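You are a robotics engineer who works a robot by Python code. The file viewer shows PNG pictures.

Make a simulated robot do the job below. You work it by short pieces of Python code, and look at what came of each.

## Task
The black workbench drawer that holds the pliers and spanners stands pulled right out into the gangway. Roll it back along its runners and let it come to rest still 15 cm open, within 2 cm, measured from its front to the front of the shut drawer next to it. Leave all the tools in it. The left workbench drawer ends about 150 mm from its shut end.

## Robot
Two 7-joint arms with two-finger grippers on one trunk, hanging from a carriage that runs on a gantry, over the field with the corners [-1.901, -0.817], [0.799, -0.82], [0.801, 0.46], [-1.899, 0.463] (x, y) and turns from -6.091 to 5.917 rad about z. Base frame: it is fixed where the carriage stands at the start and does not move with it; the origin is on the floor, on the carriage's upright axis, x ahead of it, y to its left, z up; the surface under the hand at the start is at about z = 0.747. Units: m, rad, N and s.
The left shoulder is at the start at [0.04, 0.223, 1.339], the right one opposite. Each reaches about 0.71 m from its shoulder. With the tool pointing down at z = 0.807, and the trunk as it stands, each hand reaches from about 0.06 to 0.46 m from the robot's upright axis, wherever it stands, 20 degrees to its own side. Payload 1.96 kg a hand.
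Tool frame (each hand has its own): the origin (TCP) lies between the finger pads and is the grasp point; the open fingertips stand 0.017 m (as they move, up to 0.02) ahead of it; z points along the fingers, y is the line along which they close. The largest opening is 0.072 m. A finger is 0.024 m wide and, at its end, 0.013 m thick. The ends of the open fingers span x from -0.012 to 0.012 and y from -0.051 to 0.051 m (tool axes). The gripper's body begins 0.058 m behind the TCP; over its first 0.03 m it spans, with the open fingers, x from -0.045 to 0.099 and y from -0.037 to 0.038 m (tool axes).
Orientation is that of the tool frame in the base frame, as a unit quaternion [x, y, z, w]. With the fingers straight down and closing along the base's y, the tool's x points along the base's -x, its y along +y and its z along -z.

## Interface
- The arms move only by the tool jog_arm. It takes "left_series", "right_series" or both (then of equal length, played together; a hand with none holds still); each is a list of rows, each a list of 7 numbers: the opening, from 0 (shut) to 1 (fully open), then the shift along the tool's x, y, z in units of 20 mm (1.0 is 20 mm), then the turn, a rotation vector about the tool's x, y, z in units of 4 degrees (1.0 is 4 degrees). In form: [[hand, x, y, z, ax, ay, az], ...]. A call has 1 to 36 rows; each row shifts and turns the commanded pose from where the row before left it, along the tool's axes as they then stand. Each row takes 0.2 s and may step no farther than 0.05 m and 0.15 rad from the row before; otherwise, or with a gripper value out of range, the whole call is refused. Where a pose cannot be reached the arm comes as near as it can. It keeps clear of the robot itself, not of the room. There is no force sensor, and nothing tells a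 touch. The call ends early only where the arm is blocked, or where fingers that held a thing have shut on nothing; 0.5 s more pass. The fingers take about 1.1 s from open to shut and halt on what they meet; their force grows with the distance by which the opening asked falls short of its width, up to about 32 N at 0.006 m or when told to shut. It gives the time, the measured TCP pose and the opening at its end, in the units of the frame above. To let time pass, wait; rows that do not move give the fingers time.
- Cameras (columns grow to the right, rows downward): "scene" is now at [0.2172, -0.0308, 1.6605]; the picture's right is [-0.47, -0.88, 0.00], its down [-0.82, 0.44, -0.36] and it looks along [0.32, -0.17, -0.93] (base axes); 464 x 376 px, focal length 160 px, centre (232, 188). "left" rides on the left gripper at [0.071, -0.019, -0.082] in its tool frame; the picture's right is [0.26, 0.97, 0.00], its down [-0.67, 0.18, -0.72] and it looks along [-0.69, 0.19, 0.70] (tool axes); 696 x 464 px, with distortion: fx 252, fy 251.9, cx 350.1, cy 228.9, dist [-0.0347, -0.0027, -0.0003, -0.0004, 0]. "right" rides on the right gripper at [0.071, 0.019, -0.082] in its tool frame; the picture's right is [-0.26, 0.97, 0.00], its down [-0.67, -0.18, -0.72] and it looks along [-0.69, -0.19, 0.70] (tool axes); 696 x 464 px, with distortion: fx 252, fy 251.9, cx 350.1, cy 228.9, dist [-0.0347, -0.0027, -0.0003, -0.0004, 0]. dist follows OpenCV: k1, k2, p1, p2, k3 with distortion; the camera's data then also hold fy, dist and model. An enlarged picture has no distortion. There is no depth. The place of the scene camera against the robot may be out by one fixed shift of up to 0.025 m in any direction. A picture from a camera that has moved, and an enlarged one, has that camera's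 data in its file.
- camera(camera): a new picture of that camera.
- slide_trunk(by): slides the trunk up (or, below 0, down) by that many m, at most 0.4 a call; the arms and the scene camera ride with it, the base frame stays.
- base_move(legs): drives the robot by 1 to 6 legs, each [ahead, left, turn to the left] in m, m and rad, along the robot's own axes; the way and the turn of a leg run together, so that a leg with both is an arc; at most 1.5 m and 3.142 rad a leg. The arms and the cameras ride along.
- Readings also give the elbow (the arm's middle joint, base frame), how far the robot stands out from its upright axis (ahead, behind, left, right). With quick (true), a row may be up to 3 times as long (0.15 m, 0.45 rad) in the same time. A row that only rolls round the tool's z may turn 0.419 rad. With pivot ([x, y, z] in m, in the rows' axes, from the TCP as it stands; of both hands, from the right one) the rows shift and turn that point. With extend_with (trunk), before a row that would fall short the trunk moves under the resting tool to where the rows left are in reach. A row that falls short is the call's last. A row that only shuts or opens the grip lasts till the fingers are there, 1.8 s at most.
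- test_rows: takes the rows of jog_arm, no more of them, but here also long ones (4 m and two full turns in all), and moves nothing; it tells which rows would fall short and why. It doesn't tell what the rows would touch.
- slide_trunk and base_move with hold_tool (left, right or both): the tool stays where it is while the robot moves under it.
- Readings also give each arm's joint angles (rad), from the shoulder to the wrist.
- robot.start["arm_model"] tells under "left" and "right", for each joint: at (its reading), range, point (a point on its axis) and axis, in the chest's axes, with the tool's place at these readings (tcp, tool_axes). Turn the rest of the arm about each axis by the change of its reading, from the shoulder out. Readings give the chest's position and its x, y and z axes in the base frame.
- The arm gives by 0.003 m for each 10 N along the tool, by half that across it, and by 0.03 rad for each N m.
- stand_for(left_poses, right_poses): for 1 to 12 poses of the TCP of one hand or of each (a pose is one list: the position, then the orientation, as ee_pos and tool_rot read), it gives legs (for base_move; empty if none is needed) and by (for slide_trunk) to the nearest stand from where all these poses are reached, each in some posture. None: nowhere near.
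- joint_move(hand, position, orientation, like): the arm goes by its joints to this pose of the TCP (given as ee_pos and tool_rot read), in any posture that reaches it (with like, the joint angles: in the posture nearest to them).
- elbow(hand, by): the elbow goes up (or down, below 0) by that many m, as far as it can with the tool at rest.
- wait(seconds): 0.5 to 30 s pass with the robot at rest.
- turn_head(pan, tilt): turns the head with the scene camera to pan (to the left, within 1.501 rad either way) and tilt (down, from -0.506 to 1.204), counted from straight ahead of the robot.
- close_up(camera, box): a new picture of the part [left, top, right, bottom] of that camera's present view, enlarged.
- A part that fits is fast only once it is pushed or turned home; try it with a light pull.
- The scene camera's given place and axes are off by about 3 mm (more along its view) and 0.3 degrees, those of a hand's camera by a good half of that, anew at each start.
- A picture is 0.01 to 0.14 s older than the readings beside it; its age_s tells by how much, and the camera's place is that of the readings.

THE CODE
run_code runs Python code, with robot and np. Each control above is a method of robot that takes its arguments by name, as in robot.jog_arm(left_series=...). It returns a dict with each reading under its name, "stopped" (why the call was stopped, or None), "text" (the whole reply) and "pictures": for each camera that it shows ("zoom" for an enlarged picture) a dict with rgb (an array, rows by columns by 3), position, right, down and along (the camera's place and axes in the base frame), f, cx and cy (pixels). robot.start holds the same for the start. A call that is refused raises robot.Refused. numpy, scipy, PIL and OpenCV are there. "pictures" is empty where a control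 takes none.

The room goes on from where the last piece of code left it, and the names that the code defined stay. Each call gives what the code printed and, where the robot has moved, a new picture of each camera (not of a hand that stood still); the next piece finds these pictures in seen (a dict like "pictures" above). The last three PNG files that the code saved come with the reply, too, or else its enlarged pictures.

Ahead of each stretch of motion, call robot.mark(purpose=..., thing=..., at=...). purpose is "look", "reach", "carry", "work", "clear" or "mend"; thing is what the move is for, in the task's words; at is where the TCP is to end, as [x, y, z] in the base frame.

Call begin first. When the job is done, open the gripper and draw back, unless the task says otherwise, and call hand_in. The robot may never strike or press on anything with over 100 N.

Request:
begin()

```text
The code runs in /workdir/runs/start0.
clock: 0.0
left_ee_pos: [0.2534, -0.0324, 1.0379]
left_tool_rot: [0.0, 1.0, 0.0, 0.0]
left_grip_width: 0.0718
left_joint angles: [1.791, -0.204, 1.115, 1.824, 1.037, -0.091, 0.431]
left_elbow: [0.2867, 0.1462, 1.3814]
right_ee_pos: [0.2044, -0.3081, 1.0357]
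right_tool_rot: [0.0, 1.0, 0.0, 0.0]
right_grip_width: 0.0718
right_joint angles: [2.335, 0.449, -0.262, 2.484, 0.106, 0.234, -0.482]
right_elbow: [0.2272, -0.343, 1.4812]
trunk travel left (down, up): [-0.662, 0.178]
robot x, y, heading: [-0.0003, 0.0008, 0.003]
stands out: [0.353, 0.094, 0.283, 0.407]
chest position: [0.0003, -0.0003, 1.3376]
chest axes: [[1.0, 0.0, 0.0], [0.0, 1.0, 0.0], [0.0, 0.0, 1.0]]
head pan, tilt: [-0.494, 1.201]
at 0 s; pictures: scene, right, left
```

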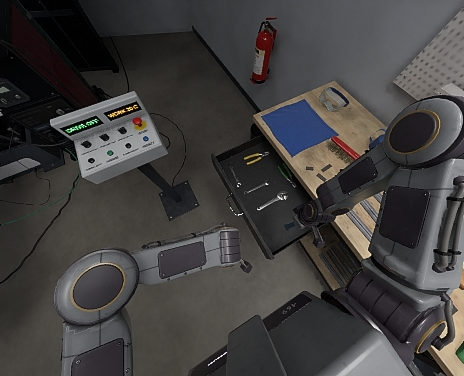

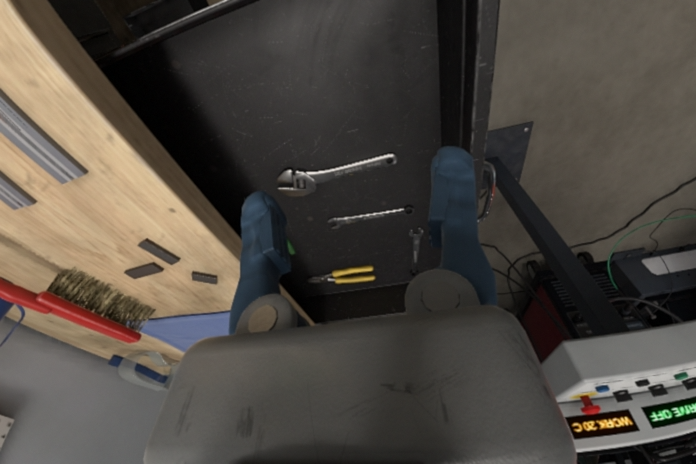

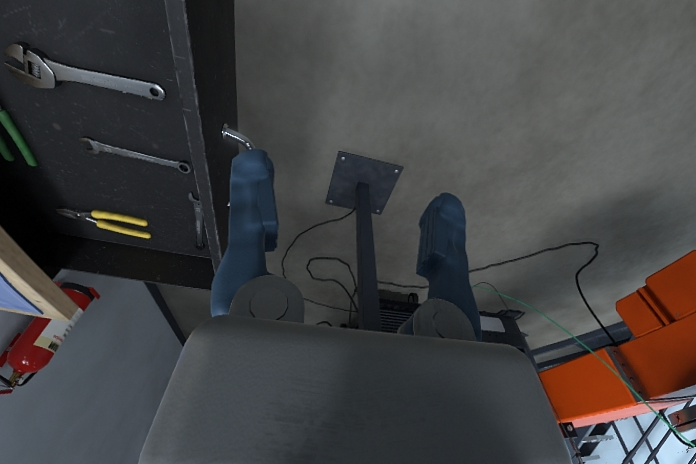

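```python
from PIL import Image
import json
print(robot.start.keys())
for k,v in robot.start['pictures'].items():
    print(k,{a:b for a,b in v.items() if a!='rgb'})
print(robot.start['arm_model'])
S0=robot.start['pictures']
r=robot.close_up(camera='scene',box=[190,100,390,290])
Z1=r['pictures']['zoom']
print({a:b for a,b in Z1.items() if a!='rgb'}, Z1['rgb'].shape)
print(r['text'])
```

```text
dict_keys(['stopped', 'text', 'clock', 'left_ee_pos', 'left_tool_rot', 'left_grip_width', 'left_joint angles', 'left_elbow', 'right_ee_pos', 'right_tool_rot', 'right_grip_width', 'right_joint angles', 'right_elbow', 'trunk travel left (down, up)', 'robot x, y, heading', 'stands out', 'chest position', 'chest axes', 'head pan, tilt', 'pictures', 'arm_model'])
scene {'position': array([ 0.2172, -0.0308,  1.6605]), 'right': array([-0.474 , -0.8805,  0.    ]), 'down': array([-0.8207,  0.4418, -0.3624]), 'along': array([ 0.3191, -0.1718, -0.932 ]), 'f': 159.8, 'cx': 232.0, 'cy': 188.0, 'age_s': 0.028}
right {'position': array([ 0.1332, -0.2865,  1.1177]), 'right': array([0.2625, 0.9649, 0.0011]), 'down': array([ 0.6735, -0.184 ,  0.7159]), 'along': array([ 0.691 , -0.1873, -0.6982]), 'f': 252.0, 'cx': 350.1, 'cy': 228.9, 'fy': 251.9, 'dist': array([-0.0347, -0.0027, -0.0003, -0.0004,  0.    ]), 'model': 'radial', 'age_s': 0.04}
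left {'position': array([ 0.182 , -0.0536,  1.1182]), 'right': array([-2.620e-01,  9.651e-01, -3.000e-04]), 'down': array([0.6745, 0.1834, 0.7151]), 'along': array([ 0.6901,  0.1872, -0.699 ]), 'f': 252.0, 'cx': 350.1, 'cy': 228.9, 'fy': 251.9, 'dist': array([-0.0347, -0.0027, -0.0003, -0.0004,  0.    ]), 'model': 'radial', 'age_s': 0.031}
{'left': {'at': [1.79141, -0.20351, 1.11596, 1.82352, 1.03655, -0.09058, 0.4304], 'range': [[-1.15192, 2.96706], [-0.40143, 2.56563], [-2.56563, 2.56563], [0.03491, 2.51327], [-1.46608, 1.46608], [-2.00713, 2.00713], [-3.00197, 3.00197]], 'point': [[0.04, 0.1579, 0.0], [0.04, 0.2227, 0.0], [0.1147, 0.2069, 0.0168], [0.2868, 0.1456, 0.0429], [0.2472, -0.0294, -0.0581], [0.2529, -0.032, -0.1272], [0.2529, -0.032, -0.1822]], 'axis': [[0.0, -1.0, 0.0], [-0.2188, 0.0, 0.9758], [-0.9557, 0.202, -0.2143], [0.2831, 0.4302, -0.8572], [0.9051, -0.4155, 0.0904], [-0.4173, -0.9088, 0.0], [0.0, 0.0, 1.0]], 'slides': [False, False, False, False, False, False, False], 'tcp': [0.2529, -0.032, -0.3002], 'tool_axes': [[-1.0, 0.0001, 0.0], [0.0001, 1.0, 0.0], [0.0, 0.0, -1.0]]}, 'right': {'at': [2.33595, 0.44907, -0.2625, 2.48308, 0.10629, 0.233, -0.48154], 'range': [[-1.15192, 2.96706], [-0.40143, 2.56563], [-2.56563, 2.56563], [0.03491, 2.51327], [-1.46608, 1.46608], [-2.00713, 2.00713], [-3.00197, 3.00197]], 'point': [[0.04, -0.1579, 0.0], [0.04, -0.2227, 0.0], [0.0908, -0.2566, 0.0488], [0.2256, -0.3423, 0.1411], [0.2181, -0.3139, -0.0627], [0.2039, -0.3065, -0.1302], [0.2039, -0.3065, -0.1852]], 'axis': [[0.0, -1.0, 0.0], [0.6926, 0.0, -0.7213], [0.6498, -0.4341, 0.624], [0.4821, 0.87, 0.1032], [-0.8624, 0.4505, 0.2309], [-0.463, -0.8864, 0.0], [0.0001, 0.0, -1.0]], 'slides': [False, False, False, False, False, False, False], 'tcp': [0.2039, -0.3065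, -0.3032], 'tool_axes': [[-1.0, -0.0001, -0.0001], [-0.0001, 1.0, 0.0], [0.0001, 0.0, -1.0]]}}
{'position': array([ 0.2172, -0.0308,  1.6605]), 'right': array([-0.474 , -0.8805,  0.    ]), 'down': array([-0.8207,  0.4418, -0.3624]), 'along': array([ 0.3191, -0.1718, -0.932 ]), 'f': 316.3, 'cx': 117.2, 'cy': 174.1, 'age_s': 0.028} (376, 464, 3)
1.98 times; it has an f, cx and cy of its own
at 0 s; pictures: 002_zoom.png
```

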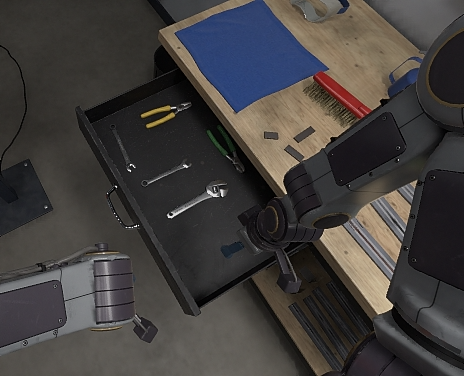

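```python
def cu(cam,box,name=None,scale=2):
    r=robot.close_up(camera=cam,box=box)
    z=r['pictures']['zoom']
    if name:
        im=Image.fromarray(z['rgb']); im=im.resize((im.width*scale,im.height*scale),Image.LANCZOS); im.save(name)
    print(name,{a:b for a,b in z.items() if a not in('rgb',)}, z['rgb'].shape)
    return z
Za=cu('scene',[200,140,290,213],'a.png')
Zb=cu('scene',[220,195,310,268],'b.png')
Zc=cu('scene',[270,210,380,299],'c.png')
```

```text
a.png {'position': array([ 0.2172, -0.0308,  1.6605]), 'right': array([-0.474 , -0.8805,  0.    ]), 'down': array([-0.8207,  0.4418, -0.3624]), 'along': array([ 0.3191, -0.1718, -0.932 ]), 'f': 823.3, 'cx': 165.0, 'cy': 247.2, 'age_s': 0.028} (376, 464, 3)
b.png {'position': array([ 0.2172, -0.0308,  1.6605]), 'right': array([-0.474 , -0.8805,  0.    ]), 'down': array([-0.8207,  0.4418, -0.3624]), 'along': array([ 0.3191, -0.1718, -0.932 ]), 'f': 823.3, 'cx': 62.0, 'cy': -36.1, 'age_s': 0.028} (376, 464, 3)
c.png {'position': array([ 0.2172, -0.0308,  1.6605]), 'right': array([-0.474 , -0.8805,  0.    ]), 'down': array([-0.8207,  0.4418, -0.3624]), 'along': array([ 0.3191, -0.1718, -0.932 ]), 'f': 674.3, 'cx': -160.3, 'cy': -92.5, 'age_s': 0.028} (376, 464, 3)
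at 0 s; pictures: a.png, b.png, c.png
```

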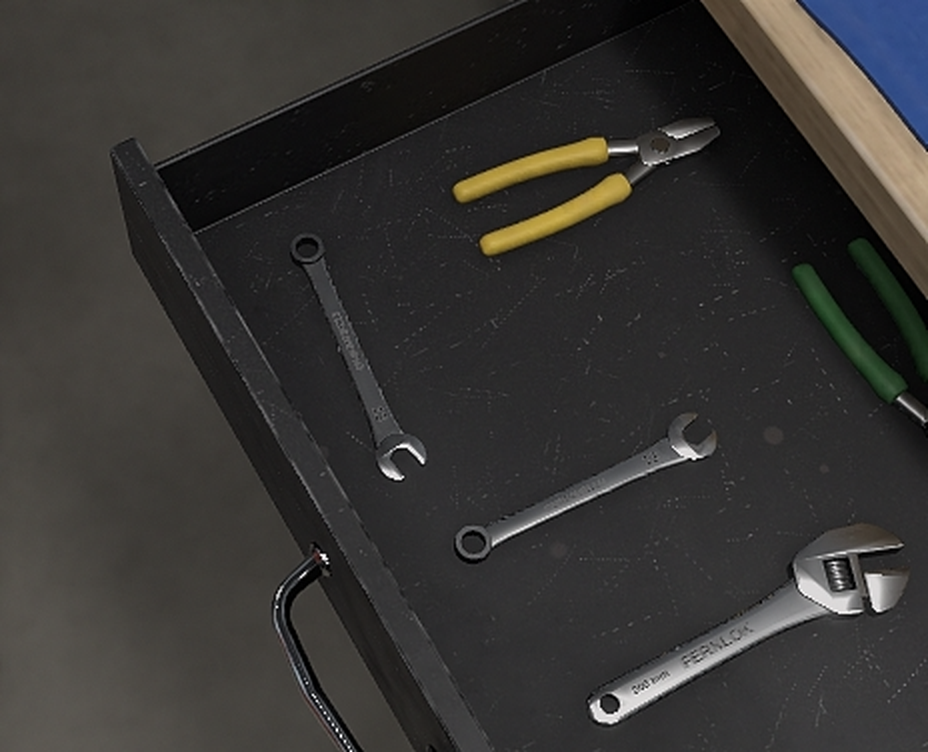

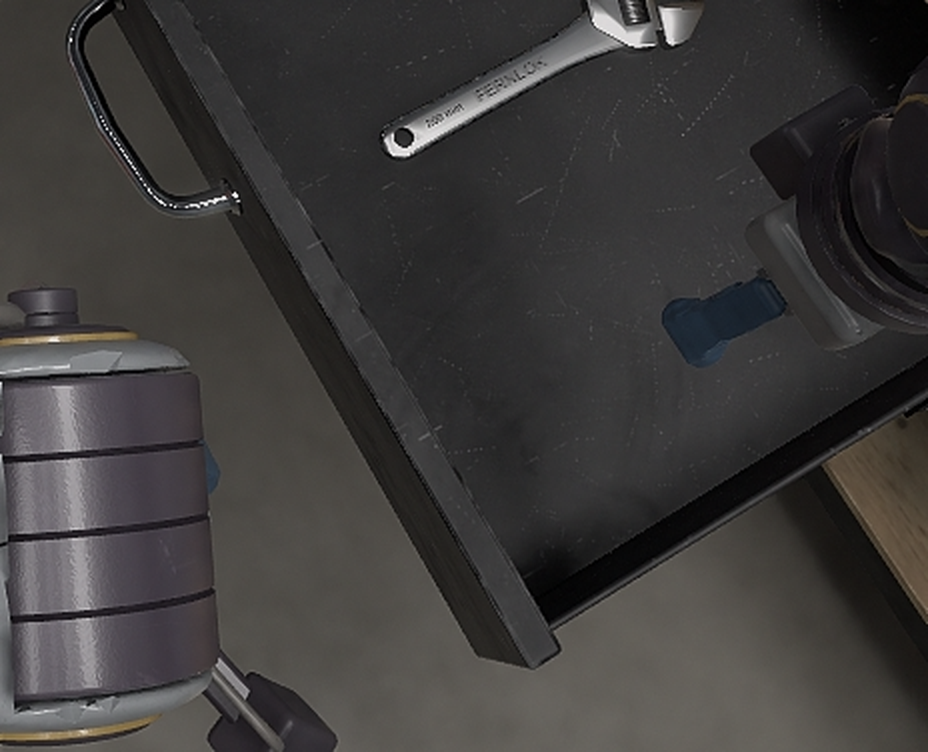

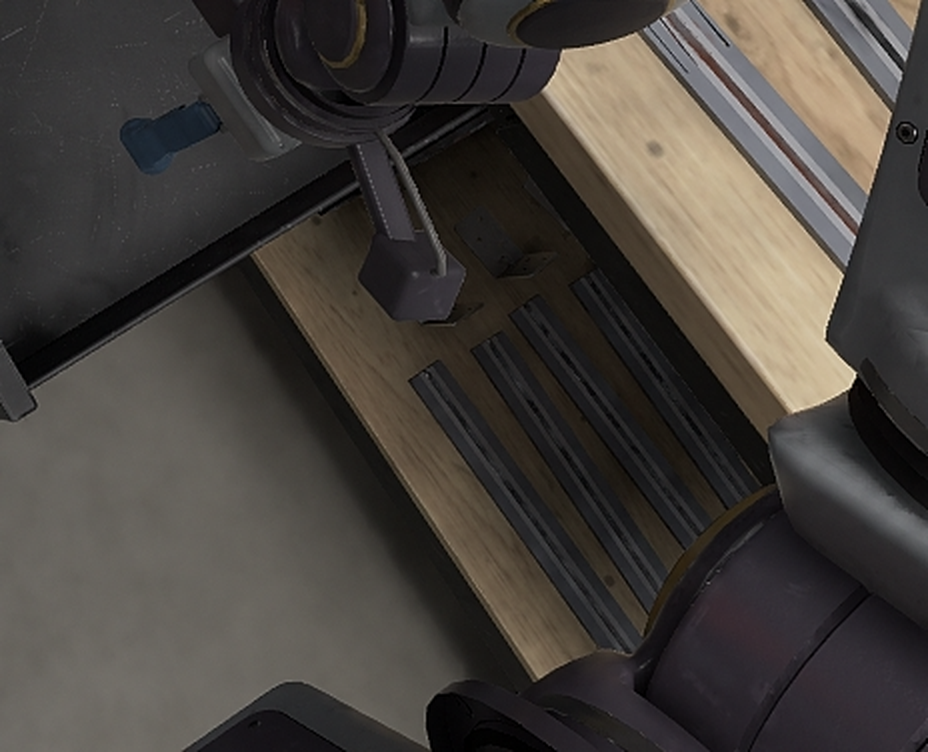

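```python
La=cu('left',[130,0,330,200],'a.png',1)
Ra=cu('right',[400,0,600,260],'b.png',1)
Rb=cu('right',[0,0,300,200],'c.png',1)
```

```text
a.png {'position': array([ 0.182 , -0.0536,  1.1182]), 'right': array([-2.620e-01,  9.651e-01, -3.000e-04]), 'down': array([0.6745, 0.1834, 0.7151]), 'along': array([ 0.6901,  0.1872, -0.699 ]), 'f': 532.4, 'cx': 619.4, 'cy': 520.8, 'age_s': 0.031} (460, 696, 3)
b.png {'position': array([ 0.1332, -0.2865,  1.1177]), 'right': array([0.2625, 0.9649, 0.0011]), 'down': array([ 0.6735, -0.184 ,  0.7159]), 'along': array([ 0.691 , -0.1873, -0.6982]), 'f': 408.5, 'cx': 84.8, 'cy': 406.9, 'age_s': 0.04} (460, 696, 3)
c.png {'position': array([ 0.1332, -0.2865,  1.1177]), 'right': array([0.2625, 0.9649, 0.0011]), 'down': array([ 0.6735, -0.184 ,  0.7159]), 'along': array([ 0.691 , -0.1873, -0.6982]), 'f': 456.1, 'cx': 784.9, 'cy': 512.0, 'age_s': 0.04} (460, 696, 3)
at 0 s; pictures: a.png, b.png, c.png
```

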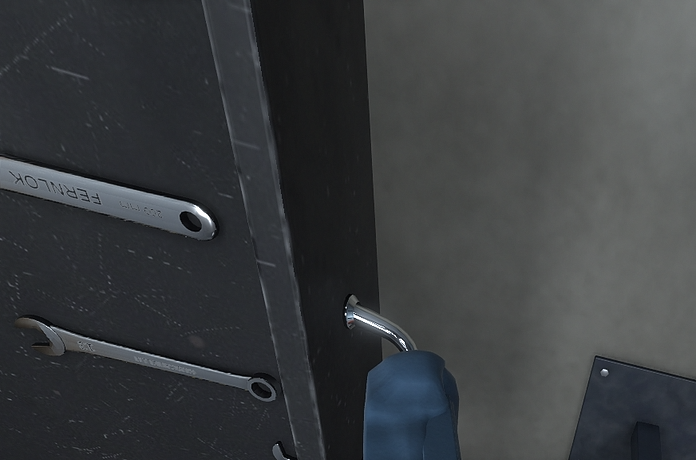

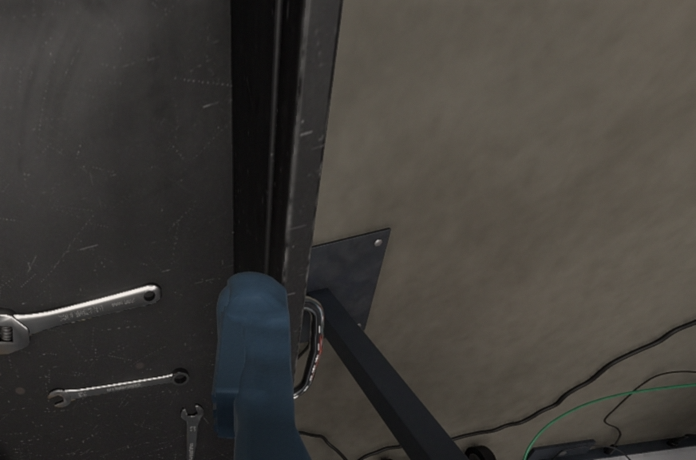

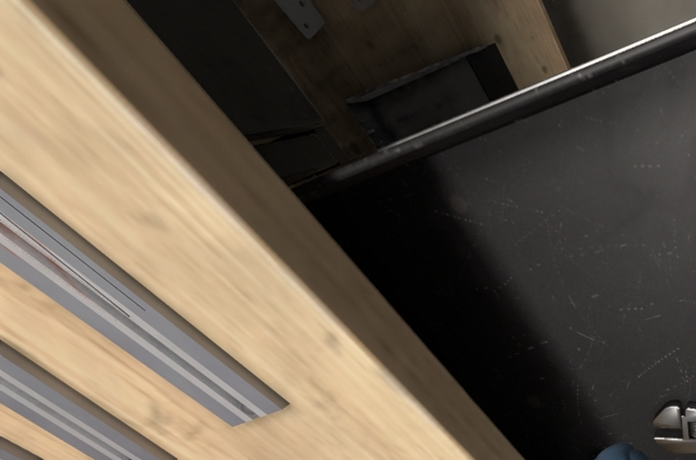

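```python
import cv2
def ray(c,u,v,s=1):
    u=(u+0.5)/s-0.5 if s!=1 else u; v=(v+0.5)/s-0.5 if s!=1 else v
    if 'dist' in c:
        K=np.array([[c['f'],0,c['cx']],[0,c.get('fy',c['f']),c['cy']],[0,0,1]])
        x,y=cv2.undistortPoints(np.array([[[u,v]]],float),K,np.array(c['dist']))[0,0]
    else:
        x=(u-c['cx'])/c['f'];y=(v-c['cy'])/c['f']
    d=c['right']*x+c['down']*y+c['along']
    return np.array(c['position']),d/np.linalg.norm(d)
def tri(*rays):
    A=np.zeros((3,3));b=np.zeros(3)
    for p,d in rays:
        M=np.eye(3)-np.outer(d,d);A+=M;b+=M@p
    X=np.linalg.solve(A,b)
    return X.round(4),[round(float(np.linalg.norm(np.cross(X-p,d))),4) for p,d in rays]
def onpl(r,ax,val):
    p,d=r; return (p+d*(val-p[ax])/d[ax]).round(4)
def proj(c,X):
    q=np.array(X)-c['position']; x=q@c['right']/(q@c['along']); y=q@c['down']/(q@c['along'])
    if 'dist' in c:
        k1,k2,p1,p2,k3=c['dist'];r2=x*x+y*y;g=1+k1*r2+k2*r2**2+k3*r2**3
        x,y=x*g+2*p1*x*y+p2*(r2+2*x*x),y*g+p1*(r2+2*y*y)+2*p2*x*y
    return np.array([c['f']*x+c['cx'],c.get('fy',c['f'])*y+c['cy']])
print('adj hole',tri(ray(Za,609,705,2),ray(La,191,221),ray(Ra,149,296)))
print('adj hole b',tri(ray(Zb,403,137,2),ray(La,191,221),ray(Ra,149,296)))
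print('ring',tri(ray(Za,473,543,2),ray(La,262,388),ray(Ra,180,377)))
print('post near',tri(ray(Zb,235,199,2),ray(La,351,311)))
for z in (0.80,0.82,0.84):
    print(z,'front top outer: far',onpl(ray(Za,111,149,2),2,z),'near',onpl(ray(Zb,532,669,2),2,z),'inner near',onpl(ray(Zb,560,650,2),2,z),'L',onpl(ray(La,250,0),2,z),onpl(ray(La,323,440),2,z),'R',onpl(ray(Ra,342,0),2,z),onpl(ray(Ra,311,245),2,z))
```

```text
adj hole (array([ 0.3451, -0.2758,  0.7677]), [0.0064, 0.0032, 0.0059])
adj hole b (array([ 0.3456, -0.2761,  0.7672]), [0.006, 0.003, 0.0056])
ring (array([ 0.4618, -0.2583,  0.7643]), [0.0047, 0.0015, 0.0046])
post near (array([ 0.3449, -0.1629,  0.8308]), [0.0004, 0.0004])
0.8 front top outer: far [ 0.7749 -0.1788  0.8   ] near [ 0.0857 -0.1809  0.8   ] inner near [ 0.0863 -0.1973  0.8   ] L [ 0.2303 -0.2042  0.8   ] [ 0.4711 -0.2026  0.8   ] R [ 0.175  -0.1506  0.8   ] [ 0.3176 -0.1506  0.8   ]
0.82 front top outer: far [ 0.7619 -0.1754  0.82  ] near [ 0.0887 -0.1774  0.82  ] inner near [ 0.0893 -0.1934  0.82  ] L [ 0.2272 -0.1947  0.82  ] [ 0.453  -0.1932  0.82  ] R [ 0.1723 -0.1591  0.82  ] [ 0.3059 -0.1591  0.82  ]
0.84 front top outer: far [ 0.749  -0.1719  0.84  ] near [ 0.0918 -0.1739  0.84  ] inner near [ 0.0924 -0.1895  0.84  ] L [ 0.2242 -0.1853  0.84  ] [ 0.4348 -0.1838  0.84  ] R [ 0.1697 -0.1677  0.84  ] [ 0.2943 -0.1677  0.84  ]
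at 0 s; pictures: none, as the robot has not moved
```

```python
def save(z,name,scale=1,gamma=1.0):
    a=(255*(z['rgb']/255.)**gamma).astype(np.uint8)
    im=Image.fromarray(a); im=im.resize((int(im.width*scale),int(im.height*scale)),Image.LANCZOS); im.save(name)
Rc=cu('right',[20,0,170,100]); save(Rc,'a.png',2,0.5)
Zd=cu('scene',[310,205,370,254]); save(Zd,'b.png',2,0.5)
Ze=cu('scene',[235,105,285,146]); save(Ze,'c.png',2,0.5)
```

```text
None {'position': array([ 0.1332, -0.2865,  1.1177]), 'right': array([0.2625, 0.9649, 0.0011]), 'down': array([ 0.6735, -0.184 ,  0.7159]), 'along': array([ 0.691 , -0.1873, -0.6982]), 'f': 838.5, 'cx': 1306.4, 'cy': 901.4, 'age_s': 0.04} (460, 696, 3)
None {'position': array([ 0.2172, -0.0308,  1.6605]), 'right': array([-0.474 , -0.8805,  0.    ]), 'down': array([-0.8207,  0.4418, -0.3624]), 'along': array([ 0.3191, -0.1718, -0.932 ]), 'f': 1226.6, 'cx': -596.7, 'cy': -130.4, 'age_s': 0.028} (376, 464, 3)
None {'position': array([ 0.2172, -0.0308,  1.6605]), 'right': array([-0.474 , -0.8805,  0.    ]), 'down': array([-0.8207,  0.4418, -0.3624]), 'along': array([ 0.3191, -0.1718, -0.932 ]), 'f': 1465.9, 'cx': -24.8, 'cy': 761.2, 'age_s': 0.028} (376, 464, 3)
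at 0 s; pictures: a.png, b.png, c.png
```

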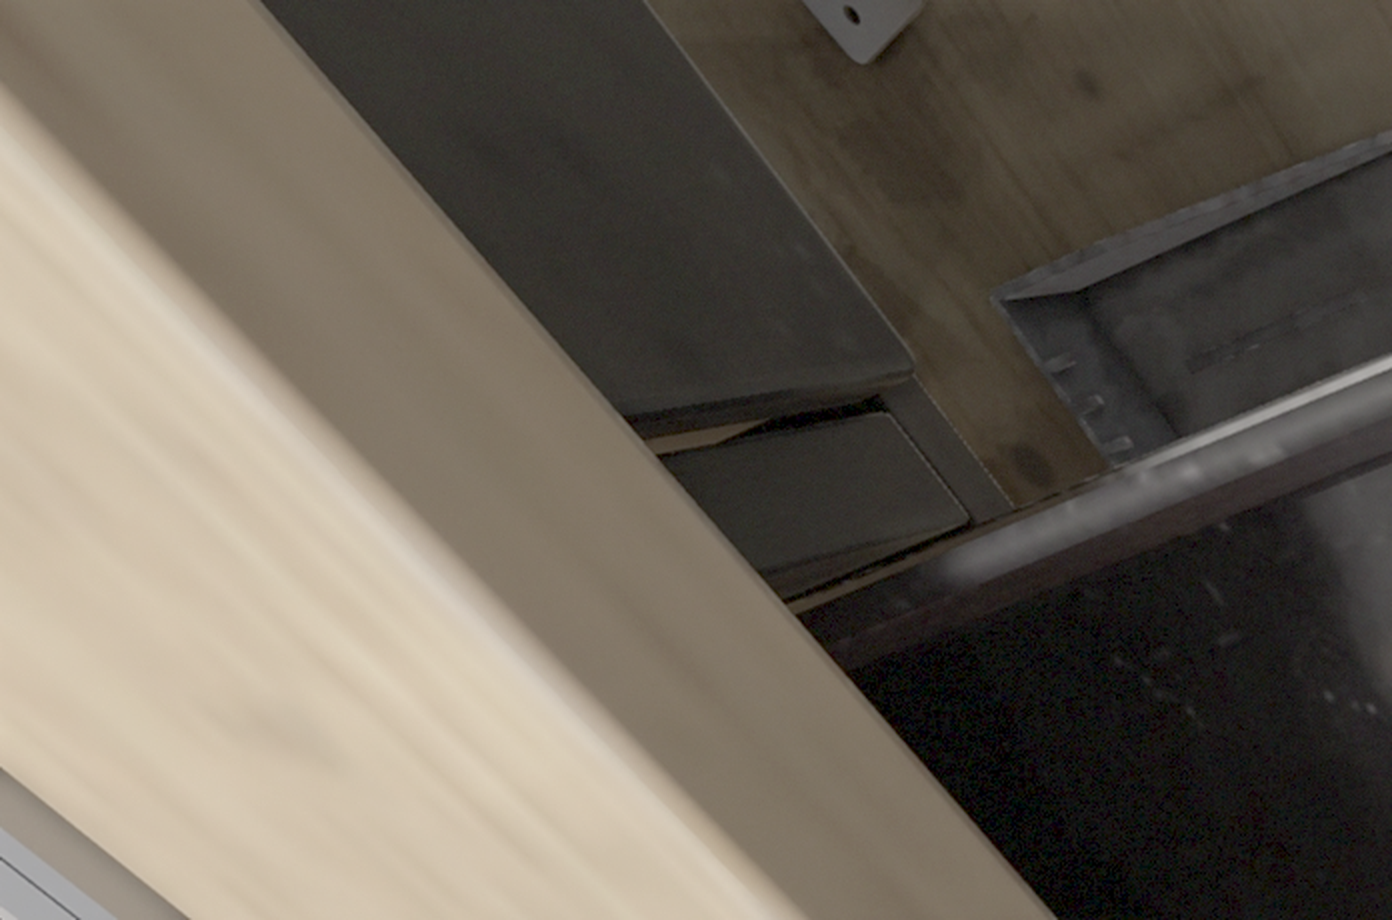

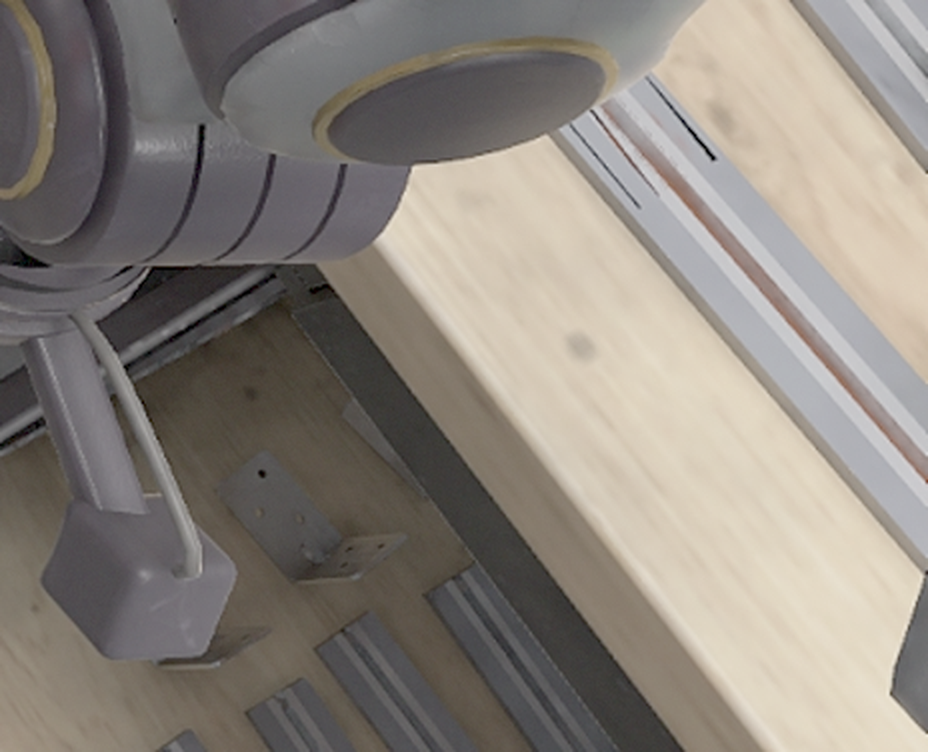

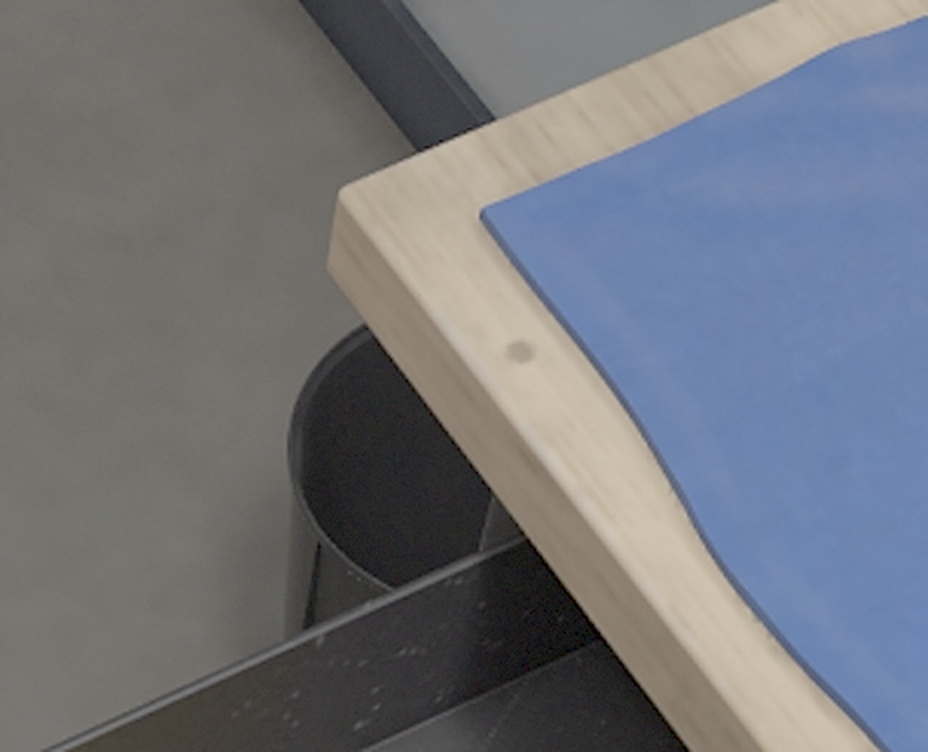

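```python
print('shut corner',tri(ray(Rc,915,371,2),ray(Zd,293,314,2)))
Lb=cu('left',[0,30,210,270]); save(Lb,'a.png',2,0.7)
Rd=cu('right',[260,140,440,300]); save(Rd,'b.png',2,0.7)
Lc=cu('left',[140,180,290,300]); save(Lc,'c.png',2,0.5)
```

```text
shut corner (array([ 0.0873, -0.5453,  0.7856]), [0.0081, 0.0081])
None {'position': array([ 0.182 , -0.0536,  1.1182]), 'right': array([-2.620e-01,  9.651e-01, -3.000e-04]), 'down': array([0.6745, 0.1834, 0.7151]), 'along': array([ 0.6901,  0.1872, -0.699 ]), 'f': 411.4, 'cx': 751.8, 'cy': 384.9, 'age_s': 0.031} (460, 696, 3)
None {'position': array([ 0.1332, -0.2865,  1.1177]), 'right': array([0.2625, 0.9649, 0.0011]), 'down': array([ 0.6735, -0.184 ,  0.7159]), 'along': array([ 0.691 , -0.1873, -0.6982]), 'f': 717.3, 'cx': 348.1, 'cy': 255.5, 'age_s': 0.04} (460, 696, 3)
None {'position': array([ 0.182 , -0.0536,  1.1182]), 'right': array([-2.620e-01,  9.651e-01, -3.000e-04]), 'down': array([0.6745, 0.1834, 0.7151]), 'along': array([ 0.6901,  0.1872, -0.699 ]), 'f': 936.6, 'cx': 862.2, 'cy': 186.7, 'age_s': 0.031} (460, 696, 3)
at 0 s; pictures: a.png, b.png, c.png
```

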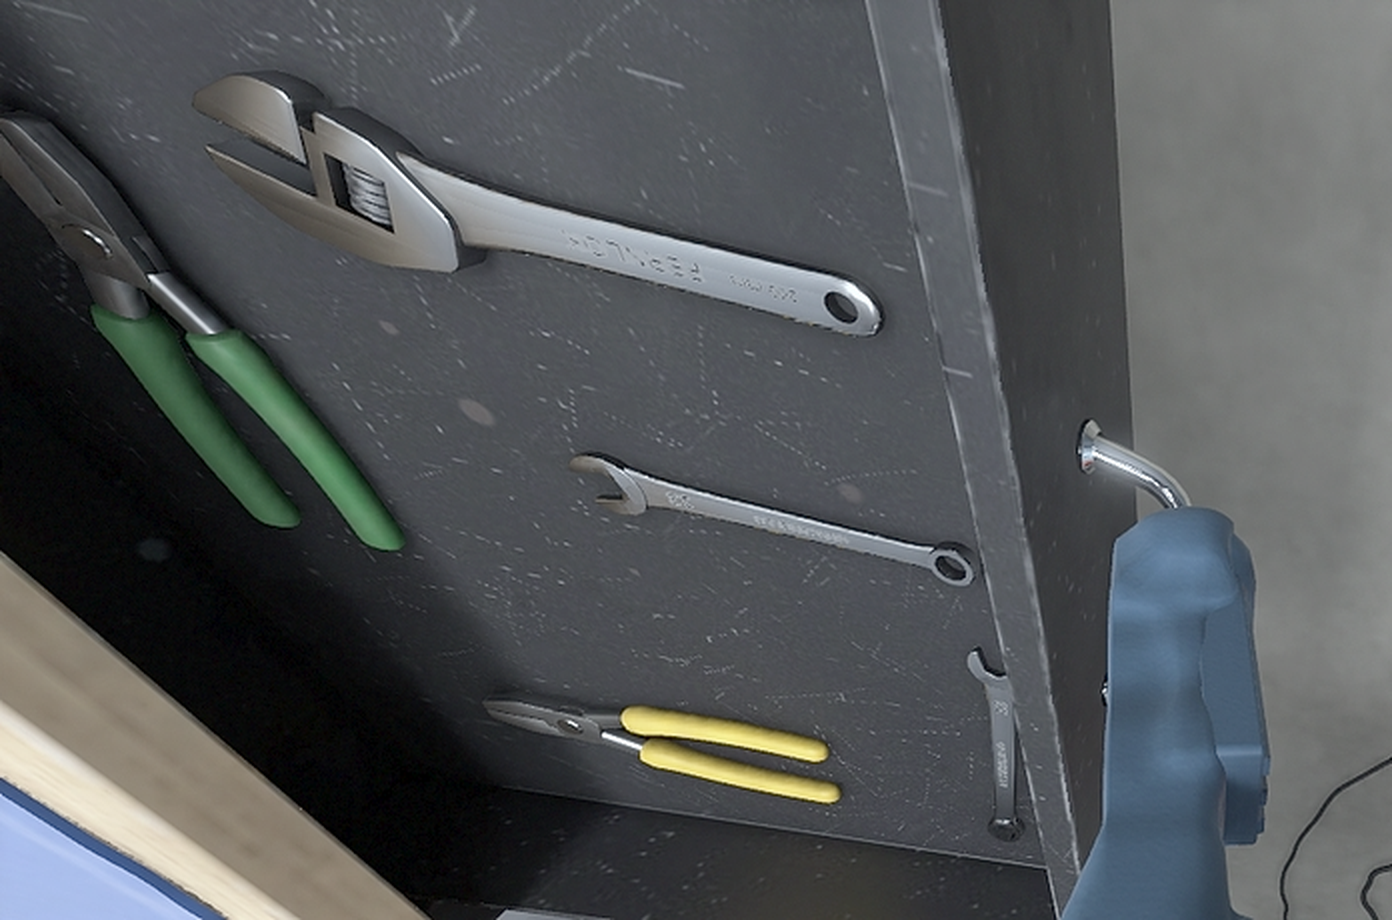

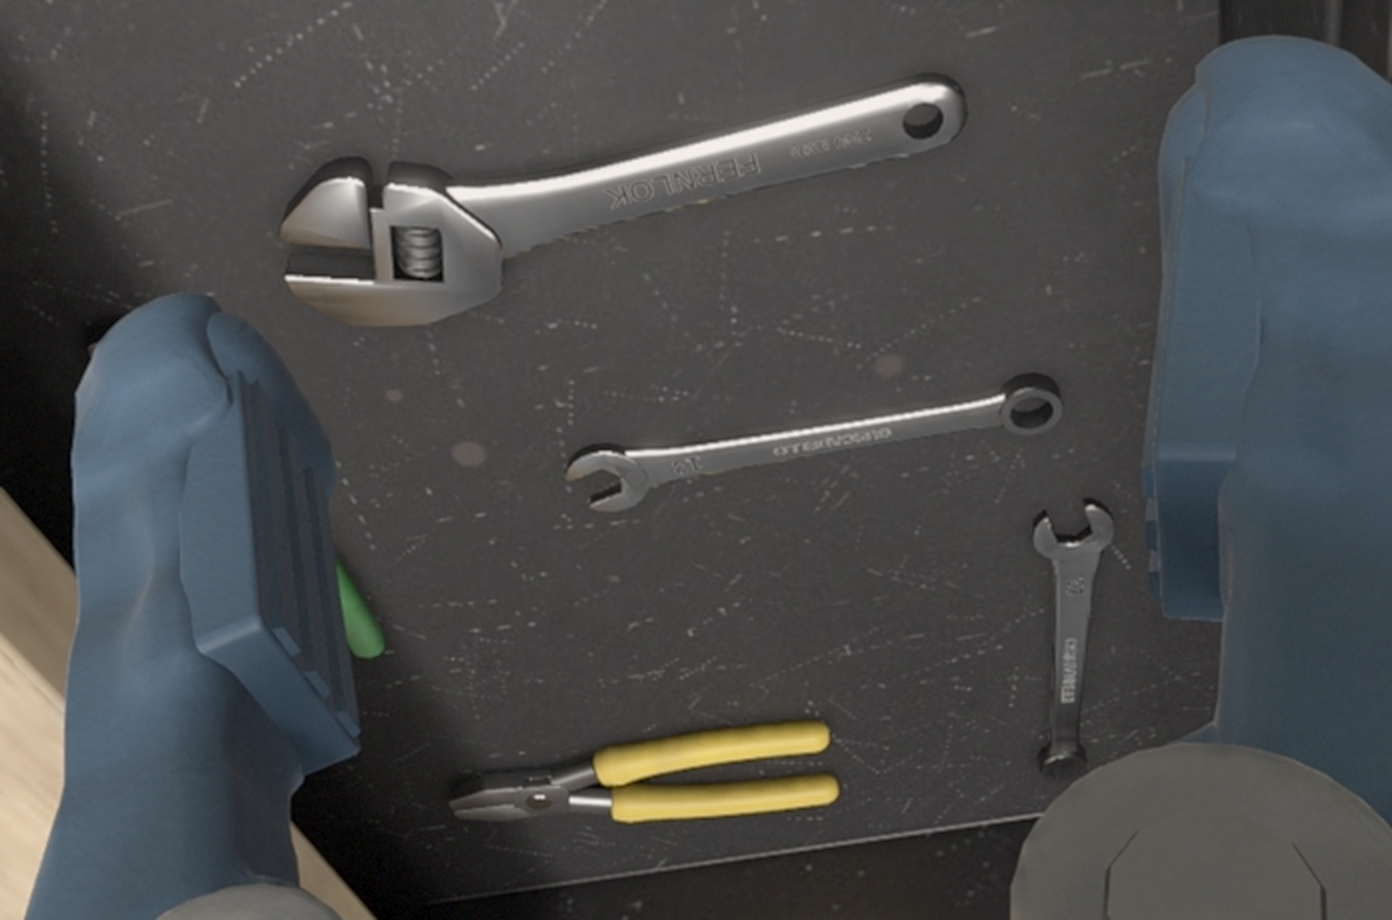

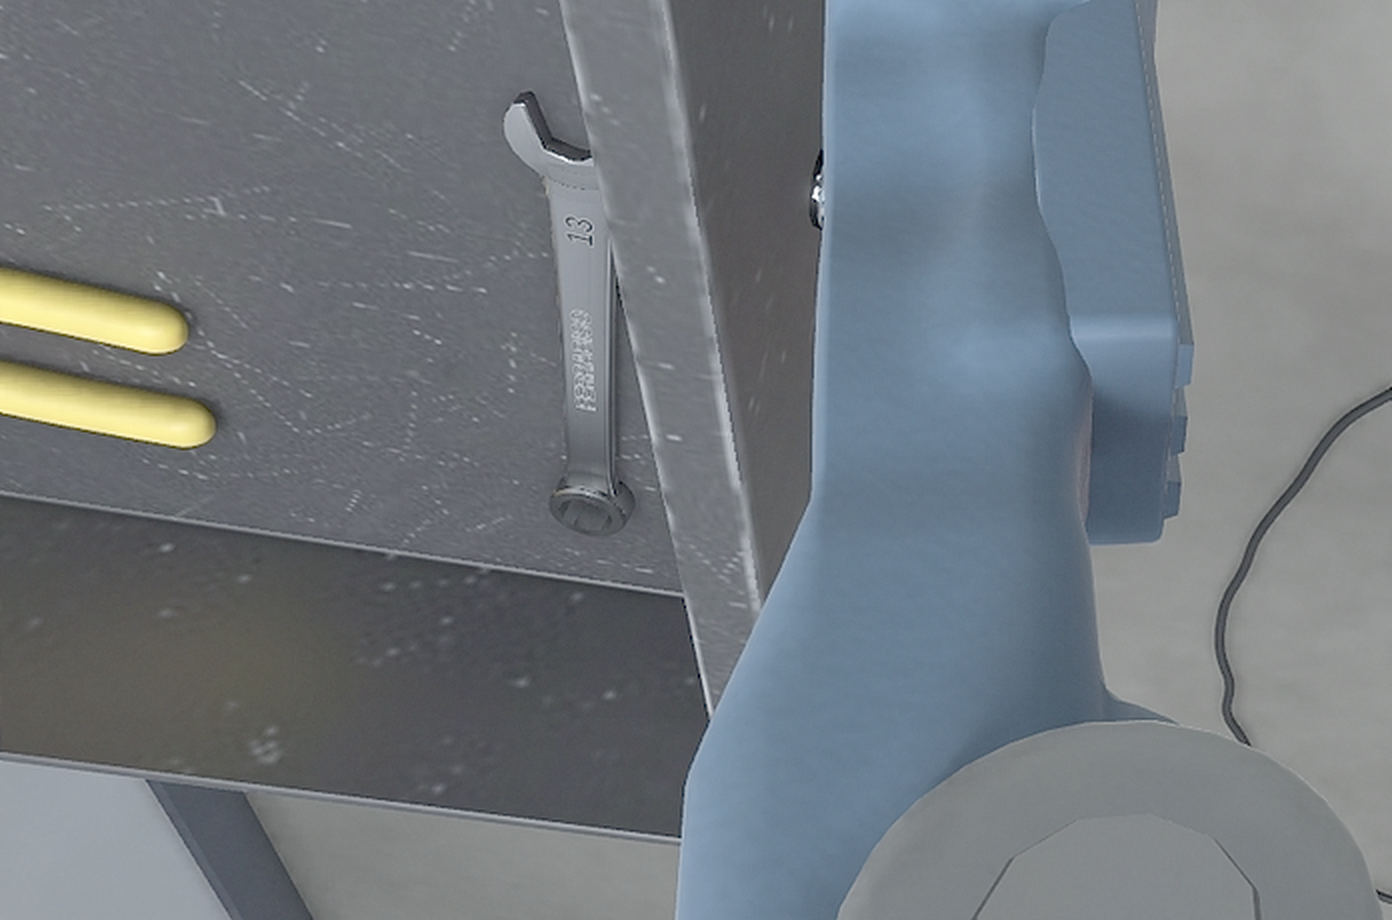

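```python
from scipy.optimize import least_squares
from scipy.spatial.transform import Rotation as Rot
F={'stain1':[(Za,773,436),(Lb,476,412),(Rd,469,454)],
'stain2':[(Za,824,468),(Lb,389,327),(Rd,394,396)],
'stain3':[(Za,559,549),(Lb,850,492),(Rd,888,365)],
'adjhole':[(Za,609,705),(Lb,841,307),(Rd,922,121)],
'ring':[(Za,473,543),(Lb,950,567),(Rd,1031,410)],
'pivot':[(Za,662,145),(Lb,571,725),(Rd,539,801)],
'ring2':[(Za,307,248),(Lc,589,511),(Rd,1063,765)],
'post':[(Zb,236,199),(Lb,1087,446)],
'shut':[(Zd,293,314),(Rc,915,371)],
}
def camid(c):
    return 0 if c['position'][2]>1.5 else (1 if c['position'][1]>-0.1 else 2)
for k,v in F.items():
    if len(v)==3: print(k,tri(*[ray(c,u,w,2) for c,u,w in v[1:]]))
keys=list(F)
def cray(c,u,v,s,p,i=None):
    i=camid(c) if i is None else i
    o,d=ray(c,u,v,s)
    return o+p[6*i:6*i+3],Rot.from_rotvec(p[6*i+3:6*i+6]).apply(d)
sig=np.array([.014]*3+[.005]*3+([.002]*3+[.003]*3)*2)
def res(p):
    out=list(p[:18]/sig)
    for j,k in enumerate(keys):
        X=p[18+3*j:21+3*j]
        for c,u,v in F[k]:
            o,d=cray(c,u,v,2,p)
            q=(X-o)/np.linalg.norm(X-o)
            out+=list(np.cross(q,d)*c['f']/0.7)
    return np.array(out)
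p0=np.concatenate([np.zeros(18)]+[tri(*[ray(c,u,w,2) for c,u,w in F[k]])[0] for k in keys])
s=least_squares(res,p0);P=s.x
print(s.cost,P[:18].reshape(3,6).round(4))
for j,k in enumerate(keys): print(k,P[18+3*j:21+3*j].round(4))
for z in (0.85,0.86,0.87):
    print(z,'top outer: far',onpl(cray(Za,111,149,2,P),2,z),'near',onpl(cray(Zb,532,669,2,P),2,z),'L',onpl(cray(La,250,0,1,P),2,z),onpl(cray(La,323,440,1,P),2,z),'R',onpl(cray(Ra,342,0,1,P),2,z),onpl(cray(Ra,311,245,1,P),2,z))
for y in (-0.17,-0.175,-0.18):
    print(y,'bottom L',onpl(cray(Lb,1109,0,2,P),1,y),onpl(cray(Lb,1131,420,2,P),1,y),'scene',onpl(cray(Zb,477,655,2,P),1,y),'post',onpl(cray(Lb,1087,446,2,P),1,y))
```

```text
stain1 (array([ 0.4465, -0.4544,  0.7504]), [0.0008, 0.0008])
stain2 (array([ 0.4149, -0.469 ,  0.7498]), [0.001, 0.001])
stain3 (array([ 0.4453, -0.3053,  0.7502]), [0.0009, 0.0009])
adjhole (array([ 0.3531, -0.2806,  0.7585]), [0.0008, 0.0008])
ring (array([ 0.4697, -0.2622,  0.7593]), [0.0006, 0.0006])
pivot (array([ 0.6423, -0.4975,  0.7625]), [0.0015, 0.0015])
ring2 (array([ 0.6868, -0.2696,  0.756 ]), [0.0009, 0.0009])
3.8614486677983875 [[ 0.0132 -0.0069 -0.01   -0.0011 -0.0018 -0.0004]
 [ 0.0003  0.0004 -0.0001  0.0001 -0.0012  0.0015]
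 [-0.0005 -0.0003  0.0003  0.0003  0.0015 -0.0011]]
stain1 [ 0.4496 -0.4569  0.7465]
stain2 [ 0.418  -0.4721  0.7455]
stain3 [ 0.4485 -0.3064  0.7464]
adjhole [ 0.3547 -0.2811  0.7556]
ring [ 0.4731 -0.2626  0.7554]
pivot [ 0.6477 -0.501   0.759 ]
ring2 [ 0.692  -0.2702  0.7524]
post [ 0.3624 -0.1741  0.8018]
shut [ 0.0881 -0.5792  0.7374]
0.85 top outer: far [ 0.7513 -0.1767  0.85  ] near [ 0.1094 -0.1782  0.85  ] L [ 0.2235 -0.18    0.85  ] [ 0.4266 -0.1784  0.85  ] R [ 0.1676 -0.1721  0.85  ] [ 0.2878 -0.1723  0.85  ]
0.86 top outer: far [ 0.7448 -0.175   0.86  ] near [ 0.1109 -0.1764  0.86  ] L [ 0.2219 -0.1752  0.86  ] [ 0.4175 -0.1737  0.86  ] R [ 0.1663 -0.1764  0.86  ] [ 0.282  -0.1766  0.86  ]
0.87 top outer: far [ 0.7383 -0.1732  0.87  ] near [ 0.1124 -0.1747  0.87  ] L [ 0.2204 -0.1705  0.87  ] [ 0.4084 -0.169   0.87  ] R [ 0.165  -0.1807  0.87  ] [ 0.2762 -0.1808  0.87  ]
-0.17 bottom L [ 0.231  -0.17    0.7608] [ 0.369  -0.17    0.7604] scene [ 0.117  -0.17    0.7828] post [ 0.3572 -0.17    0.8113]
-0.175 bottom L [ 0.2331 -0.175   0.7455] [ 0.377  -0.175   0.7451] scene [ 0.1127 -0.175   0.75  ] post [ 0.3647 -0.175   0.7982]
-0.18 bottom L [ 0.2352 -0.18    0.7302] [ 0.385  -0.18    0.7298] scene [ 0.1084 -0.18    0.7172] post [ 0.3721 -0.18    0.7851]
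at 0 s; pictures: none, as the robot has not moved
```

```python
Zh=cu('scene',[212,184,258,222]); save(Zh,'a.png',2,0.6)
Rh=cu('right',[450,145,530,235]); save(Rh,'b.png',2,0.6)
for z in (0.90,0.91,0.92,0.93):
    print(z,'bench top edge: scene',onpl(cray(Zd,378,243,2,P),2,z),onpl(cray(Ze,340,192,2,P),2,z),'R',onpl(cray(Rc,400,540,2,P),2,z),'L',onpl(cray(Lb,0,700,2,P),2,z))
for z in (0.86,0.87,0.88):
    print(z,'bench lower edge: scene',onpl(cray(Zd,320,265,2,P),2,z),onpl(cray(Ze,328,268,2,P),2,z),'R',onpl(cray(Rc,640,437,2,P),2,z),'L',onpl(cray(Lb,0,551,2,P),2,z))
```

```text
None {'position': array([ 0.2172, -0.0308,  1.6605]), 'right': array([-0.474 , -0.8805,  0.    ]), 'down': array([-0.8207,  0.4418, -0.3624]), 'along': array([ 0.3191, -0.1718, -0.932 ]), 'f': 1581.6, 'cx': 202.3, 'cy': 39.6, 'age_s': 0.028} (376, 464, 3)
None {'position': array([ 0.1332, -0.2865,  1.1177]), 'right': array([0.2625, 0.9649, 0.0011]), 'down': array([ 0.6735, -0.184 ,  0.7159]), 'along': array([ 0.691 , -0.1873, -0.6982]), 'f': 1256.3, 'cx': -362.5, 'cy': 428.6, 'age_s': 0.04} (460, 696, 3)
0.9 bench top edge: scene [ 0.1176 -0.5198  0.9   ] [ 0.8478 -0.5182  0.9   ] R [ 0.1034 -0.5194  0.9   ] L [ 0.5028 -0.5106  0.9   ]
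0.91 bench top edge: scene [ 0.1191 -0.5133  0.91  ] [ 0.8396 -0.5118  0.91  ] R [ 0.1048 -0.5087  0.91  ] L [ 0.4881 -0.4896  0.91  ]
0.92 bench top edge: scene [ 0.1206 -0.5069  0.92  ] [ 0.8313 -0.5054  0.92  ] R [ 0.1061 -0.498   0.92  ] L [ 0.4734 -0.4687  0.92  ]
0.93 bench top edge: scene [ 0.1221 -0.5005  0.93  ] [ 0.8231 -0.499   0.93  ] R [ 0.1075 -0.4874  0.93  ] L [ 0.4587 -0.4477  0.93  ]
0.86 bench lower edge: scene [ 0.1149 -0.5244  0.86  ] [ 0.8531 -0.5223  0.86  ] R [ 0.0985 -0.5226  0.86  ] L [ 0.4708 -0.5252  0.86  ]
0.87 bench lower edge: scene [ 0.1164 -0.5182  0.87  ] [ 0.8452 -0.5162  0.87  ] R [ 0.0998 -0.5134  0.87  ] L [ 0.4596 -0.5069  0.87  ]
0.88 bench lower edge: scene [ 0.1179 -0.5121  0.88  ] [ 0.8373 -0.5101  0.88  ] R [ 0.1012 -0.5043  0.88  ] L [ 0.4484 -0.4886  0.88  ]
at 0 s; pictures: a.png, b.png
```

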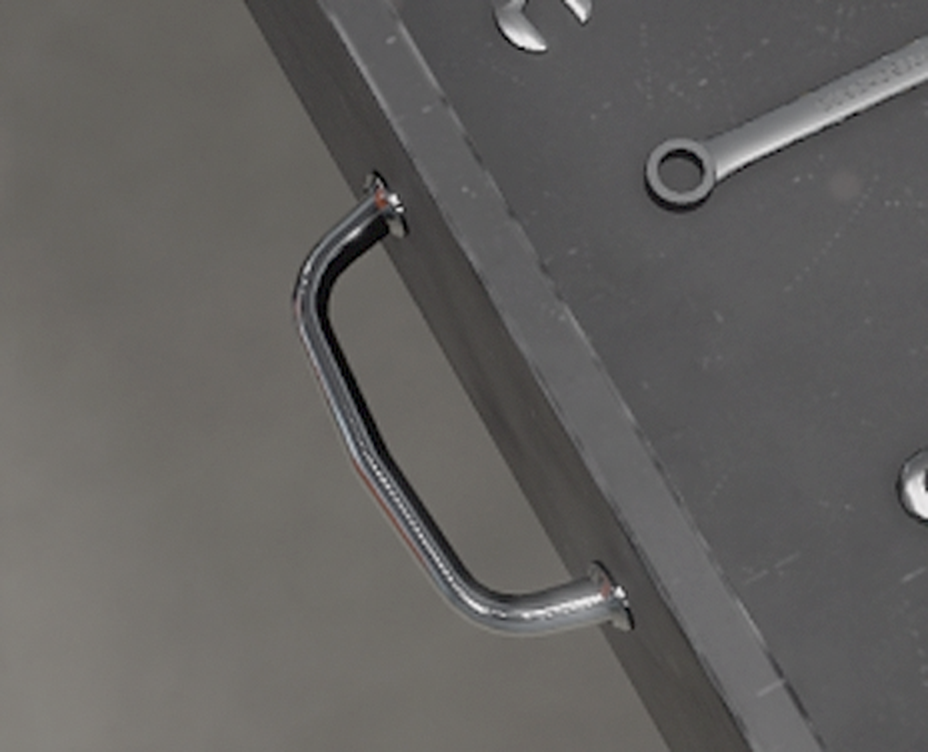

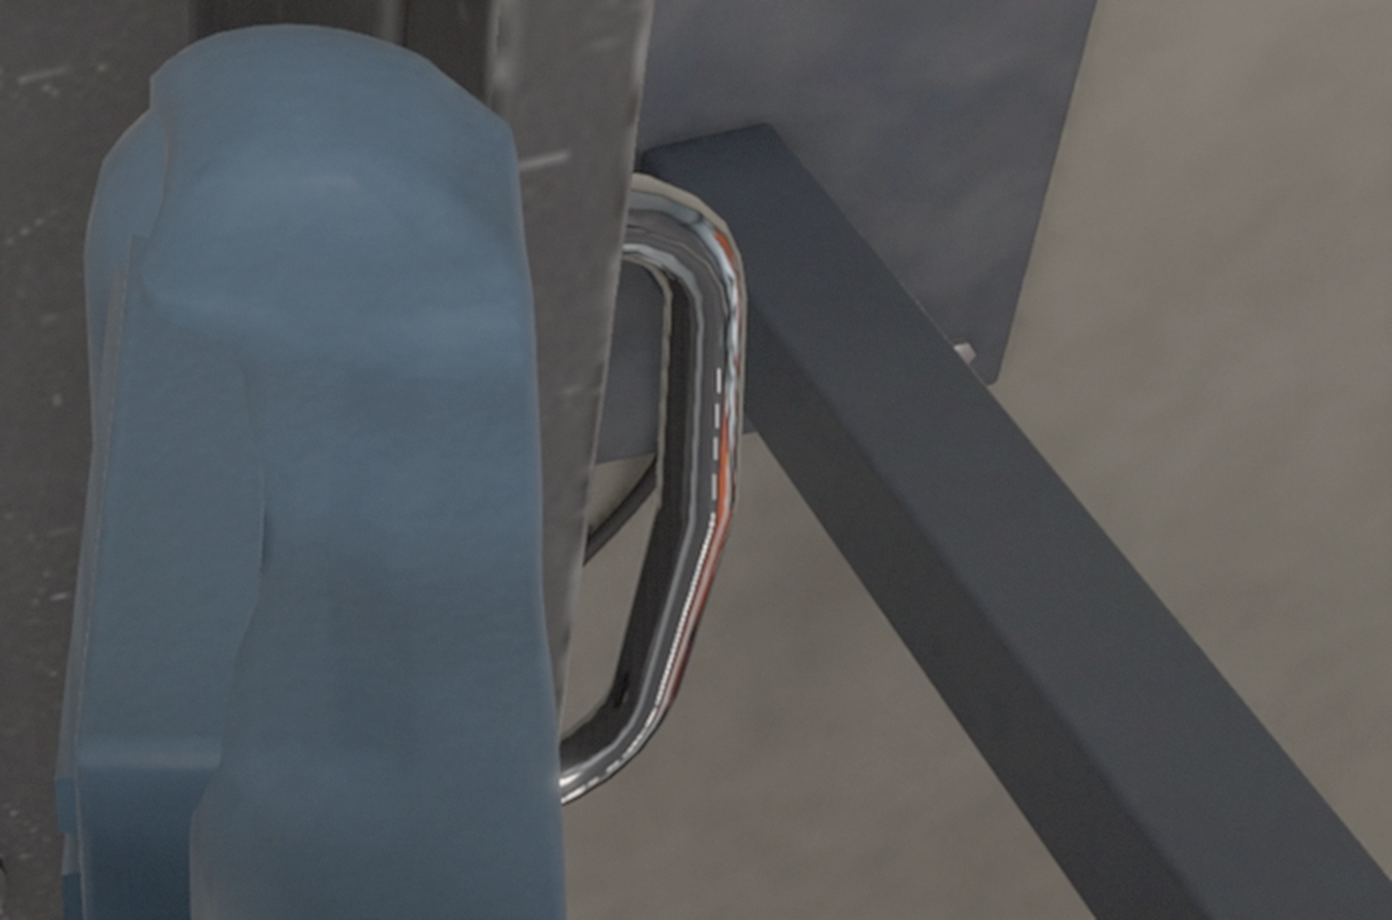

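```python
print('bar mid',tri(cray(Zh,372,463,2,P),cray(Rh,697,508,2,P)))
for u,v in [(390,205),(612,596),(372,463),(355,470),(389,455)]:
    print(onpl(cray(Zh,u,v,2,P),2,0.798))
R0=Rot.from_quat([0,1,0,0])
def ori(a): return Rot.from_euler('x',-a,degrees=True)*R0
for a in (0,30,45,60,75,90):
    q=ori(a); z=q.apply([0,0,1])
    g=np.array([0.428,-0.137,0.798]); e=g+[0,-0.252,0]
    poses=[list(p)+list(q.as_quat()) for p in (g-0.06*z,g,e,e-0.08*z)]
    for h in ('right','left'):
        r=robot.stand_for(**{h+'_poses':poses})
        print(a,z.round(2),h,r['text'])
```

```text
bar mid (array([ 0.4279, -0.1342,  0.8012]), [0.0006, 0.0006])
[ 0.4923 -0.1741  0.798 ]
[ 0.3645 -0.1741  0.798 ]
[ 0.4282 -0.1341  0.798 ]
[ 0.4287 -0.129   0.798 ]
[ 0.428  -0.1393  0.798 ]
0 [ 0.  0. -1.] right legs: []
by: -0.3
0 [ 0.  0. -1.] left legs: [[0.15, -0.3, 0.0]]
by: -0.2
30 [ 0.   -0.5  -0.87] right legs: [[0.0, 0.0, 0.262]]
by: -0.2
30 [ 0.   -0.5  -0.87] left legs: [[0.15, -0.225, 0.0]]
by: -0.2
45 [ 0.   -0.71 -0.71] right legs: [[0.0, 0.075, 0.0]]
by: -0.3
45 [ 0.   -0.71 -0.71] left legs: [[0.15, -0.225, 0.0]]
by: -0.2
60 [ 0.   -0.87 -0.5 ] right legs: [[0.0, 0.0, 0.524]]
by: -0.2
60 [ 0.   -0.87 -0.5 ] left legs: [[0.15, -0.15, 0.0]]
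by: -0.3
75 [ 0.   -0.97 -0.26] right legs: [[0.0, 0.15, 0.0], [0.0, 0.0, 0.262]]
by: -0.3
75 [ 0.   -0.97 -0.26] left legs: [[0.15, -0.15, 0.0]]
by: -0.3
90 [ 0. -1. -0.] right legs: [[0.075, 0.225, 0.0], [0.0, 0.0, 0.262]]
by: -0.3
90 [ 0. -1. -0.] left legs: [[0.225, -0.15, 0.0]]
by: -0.3
at 0 s; pictures: scene
```

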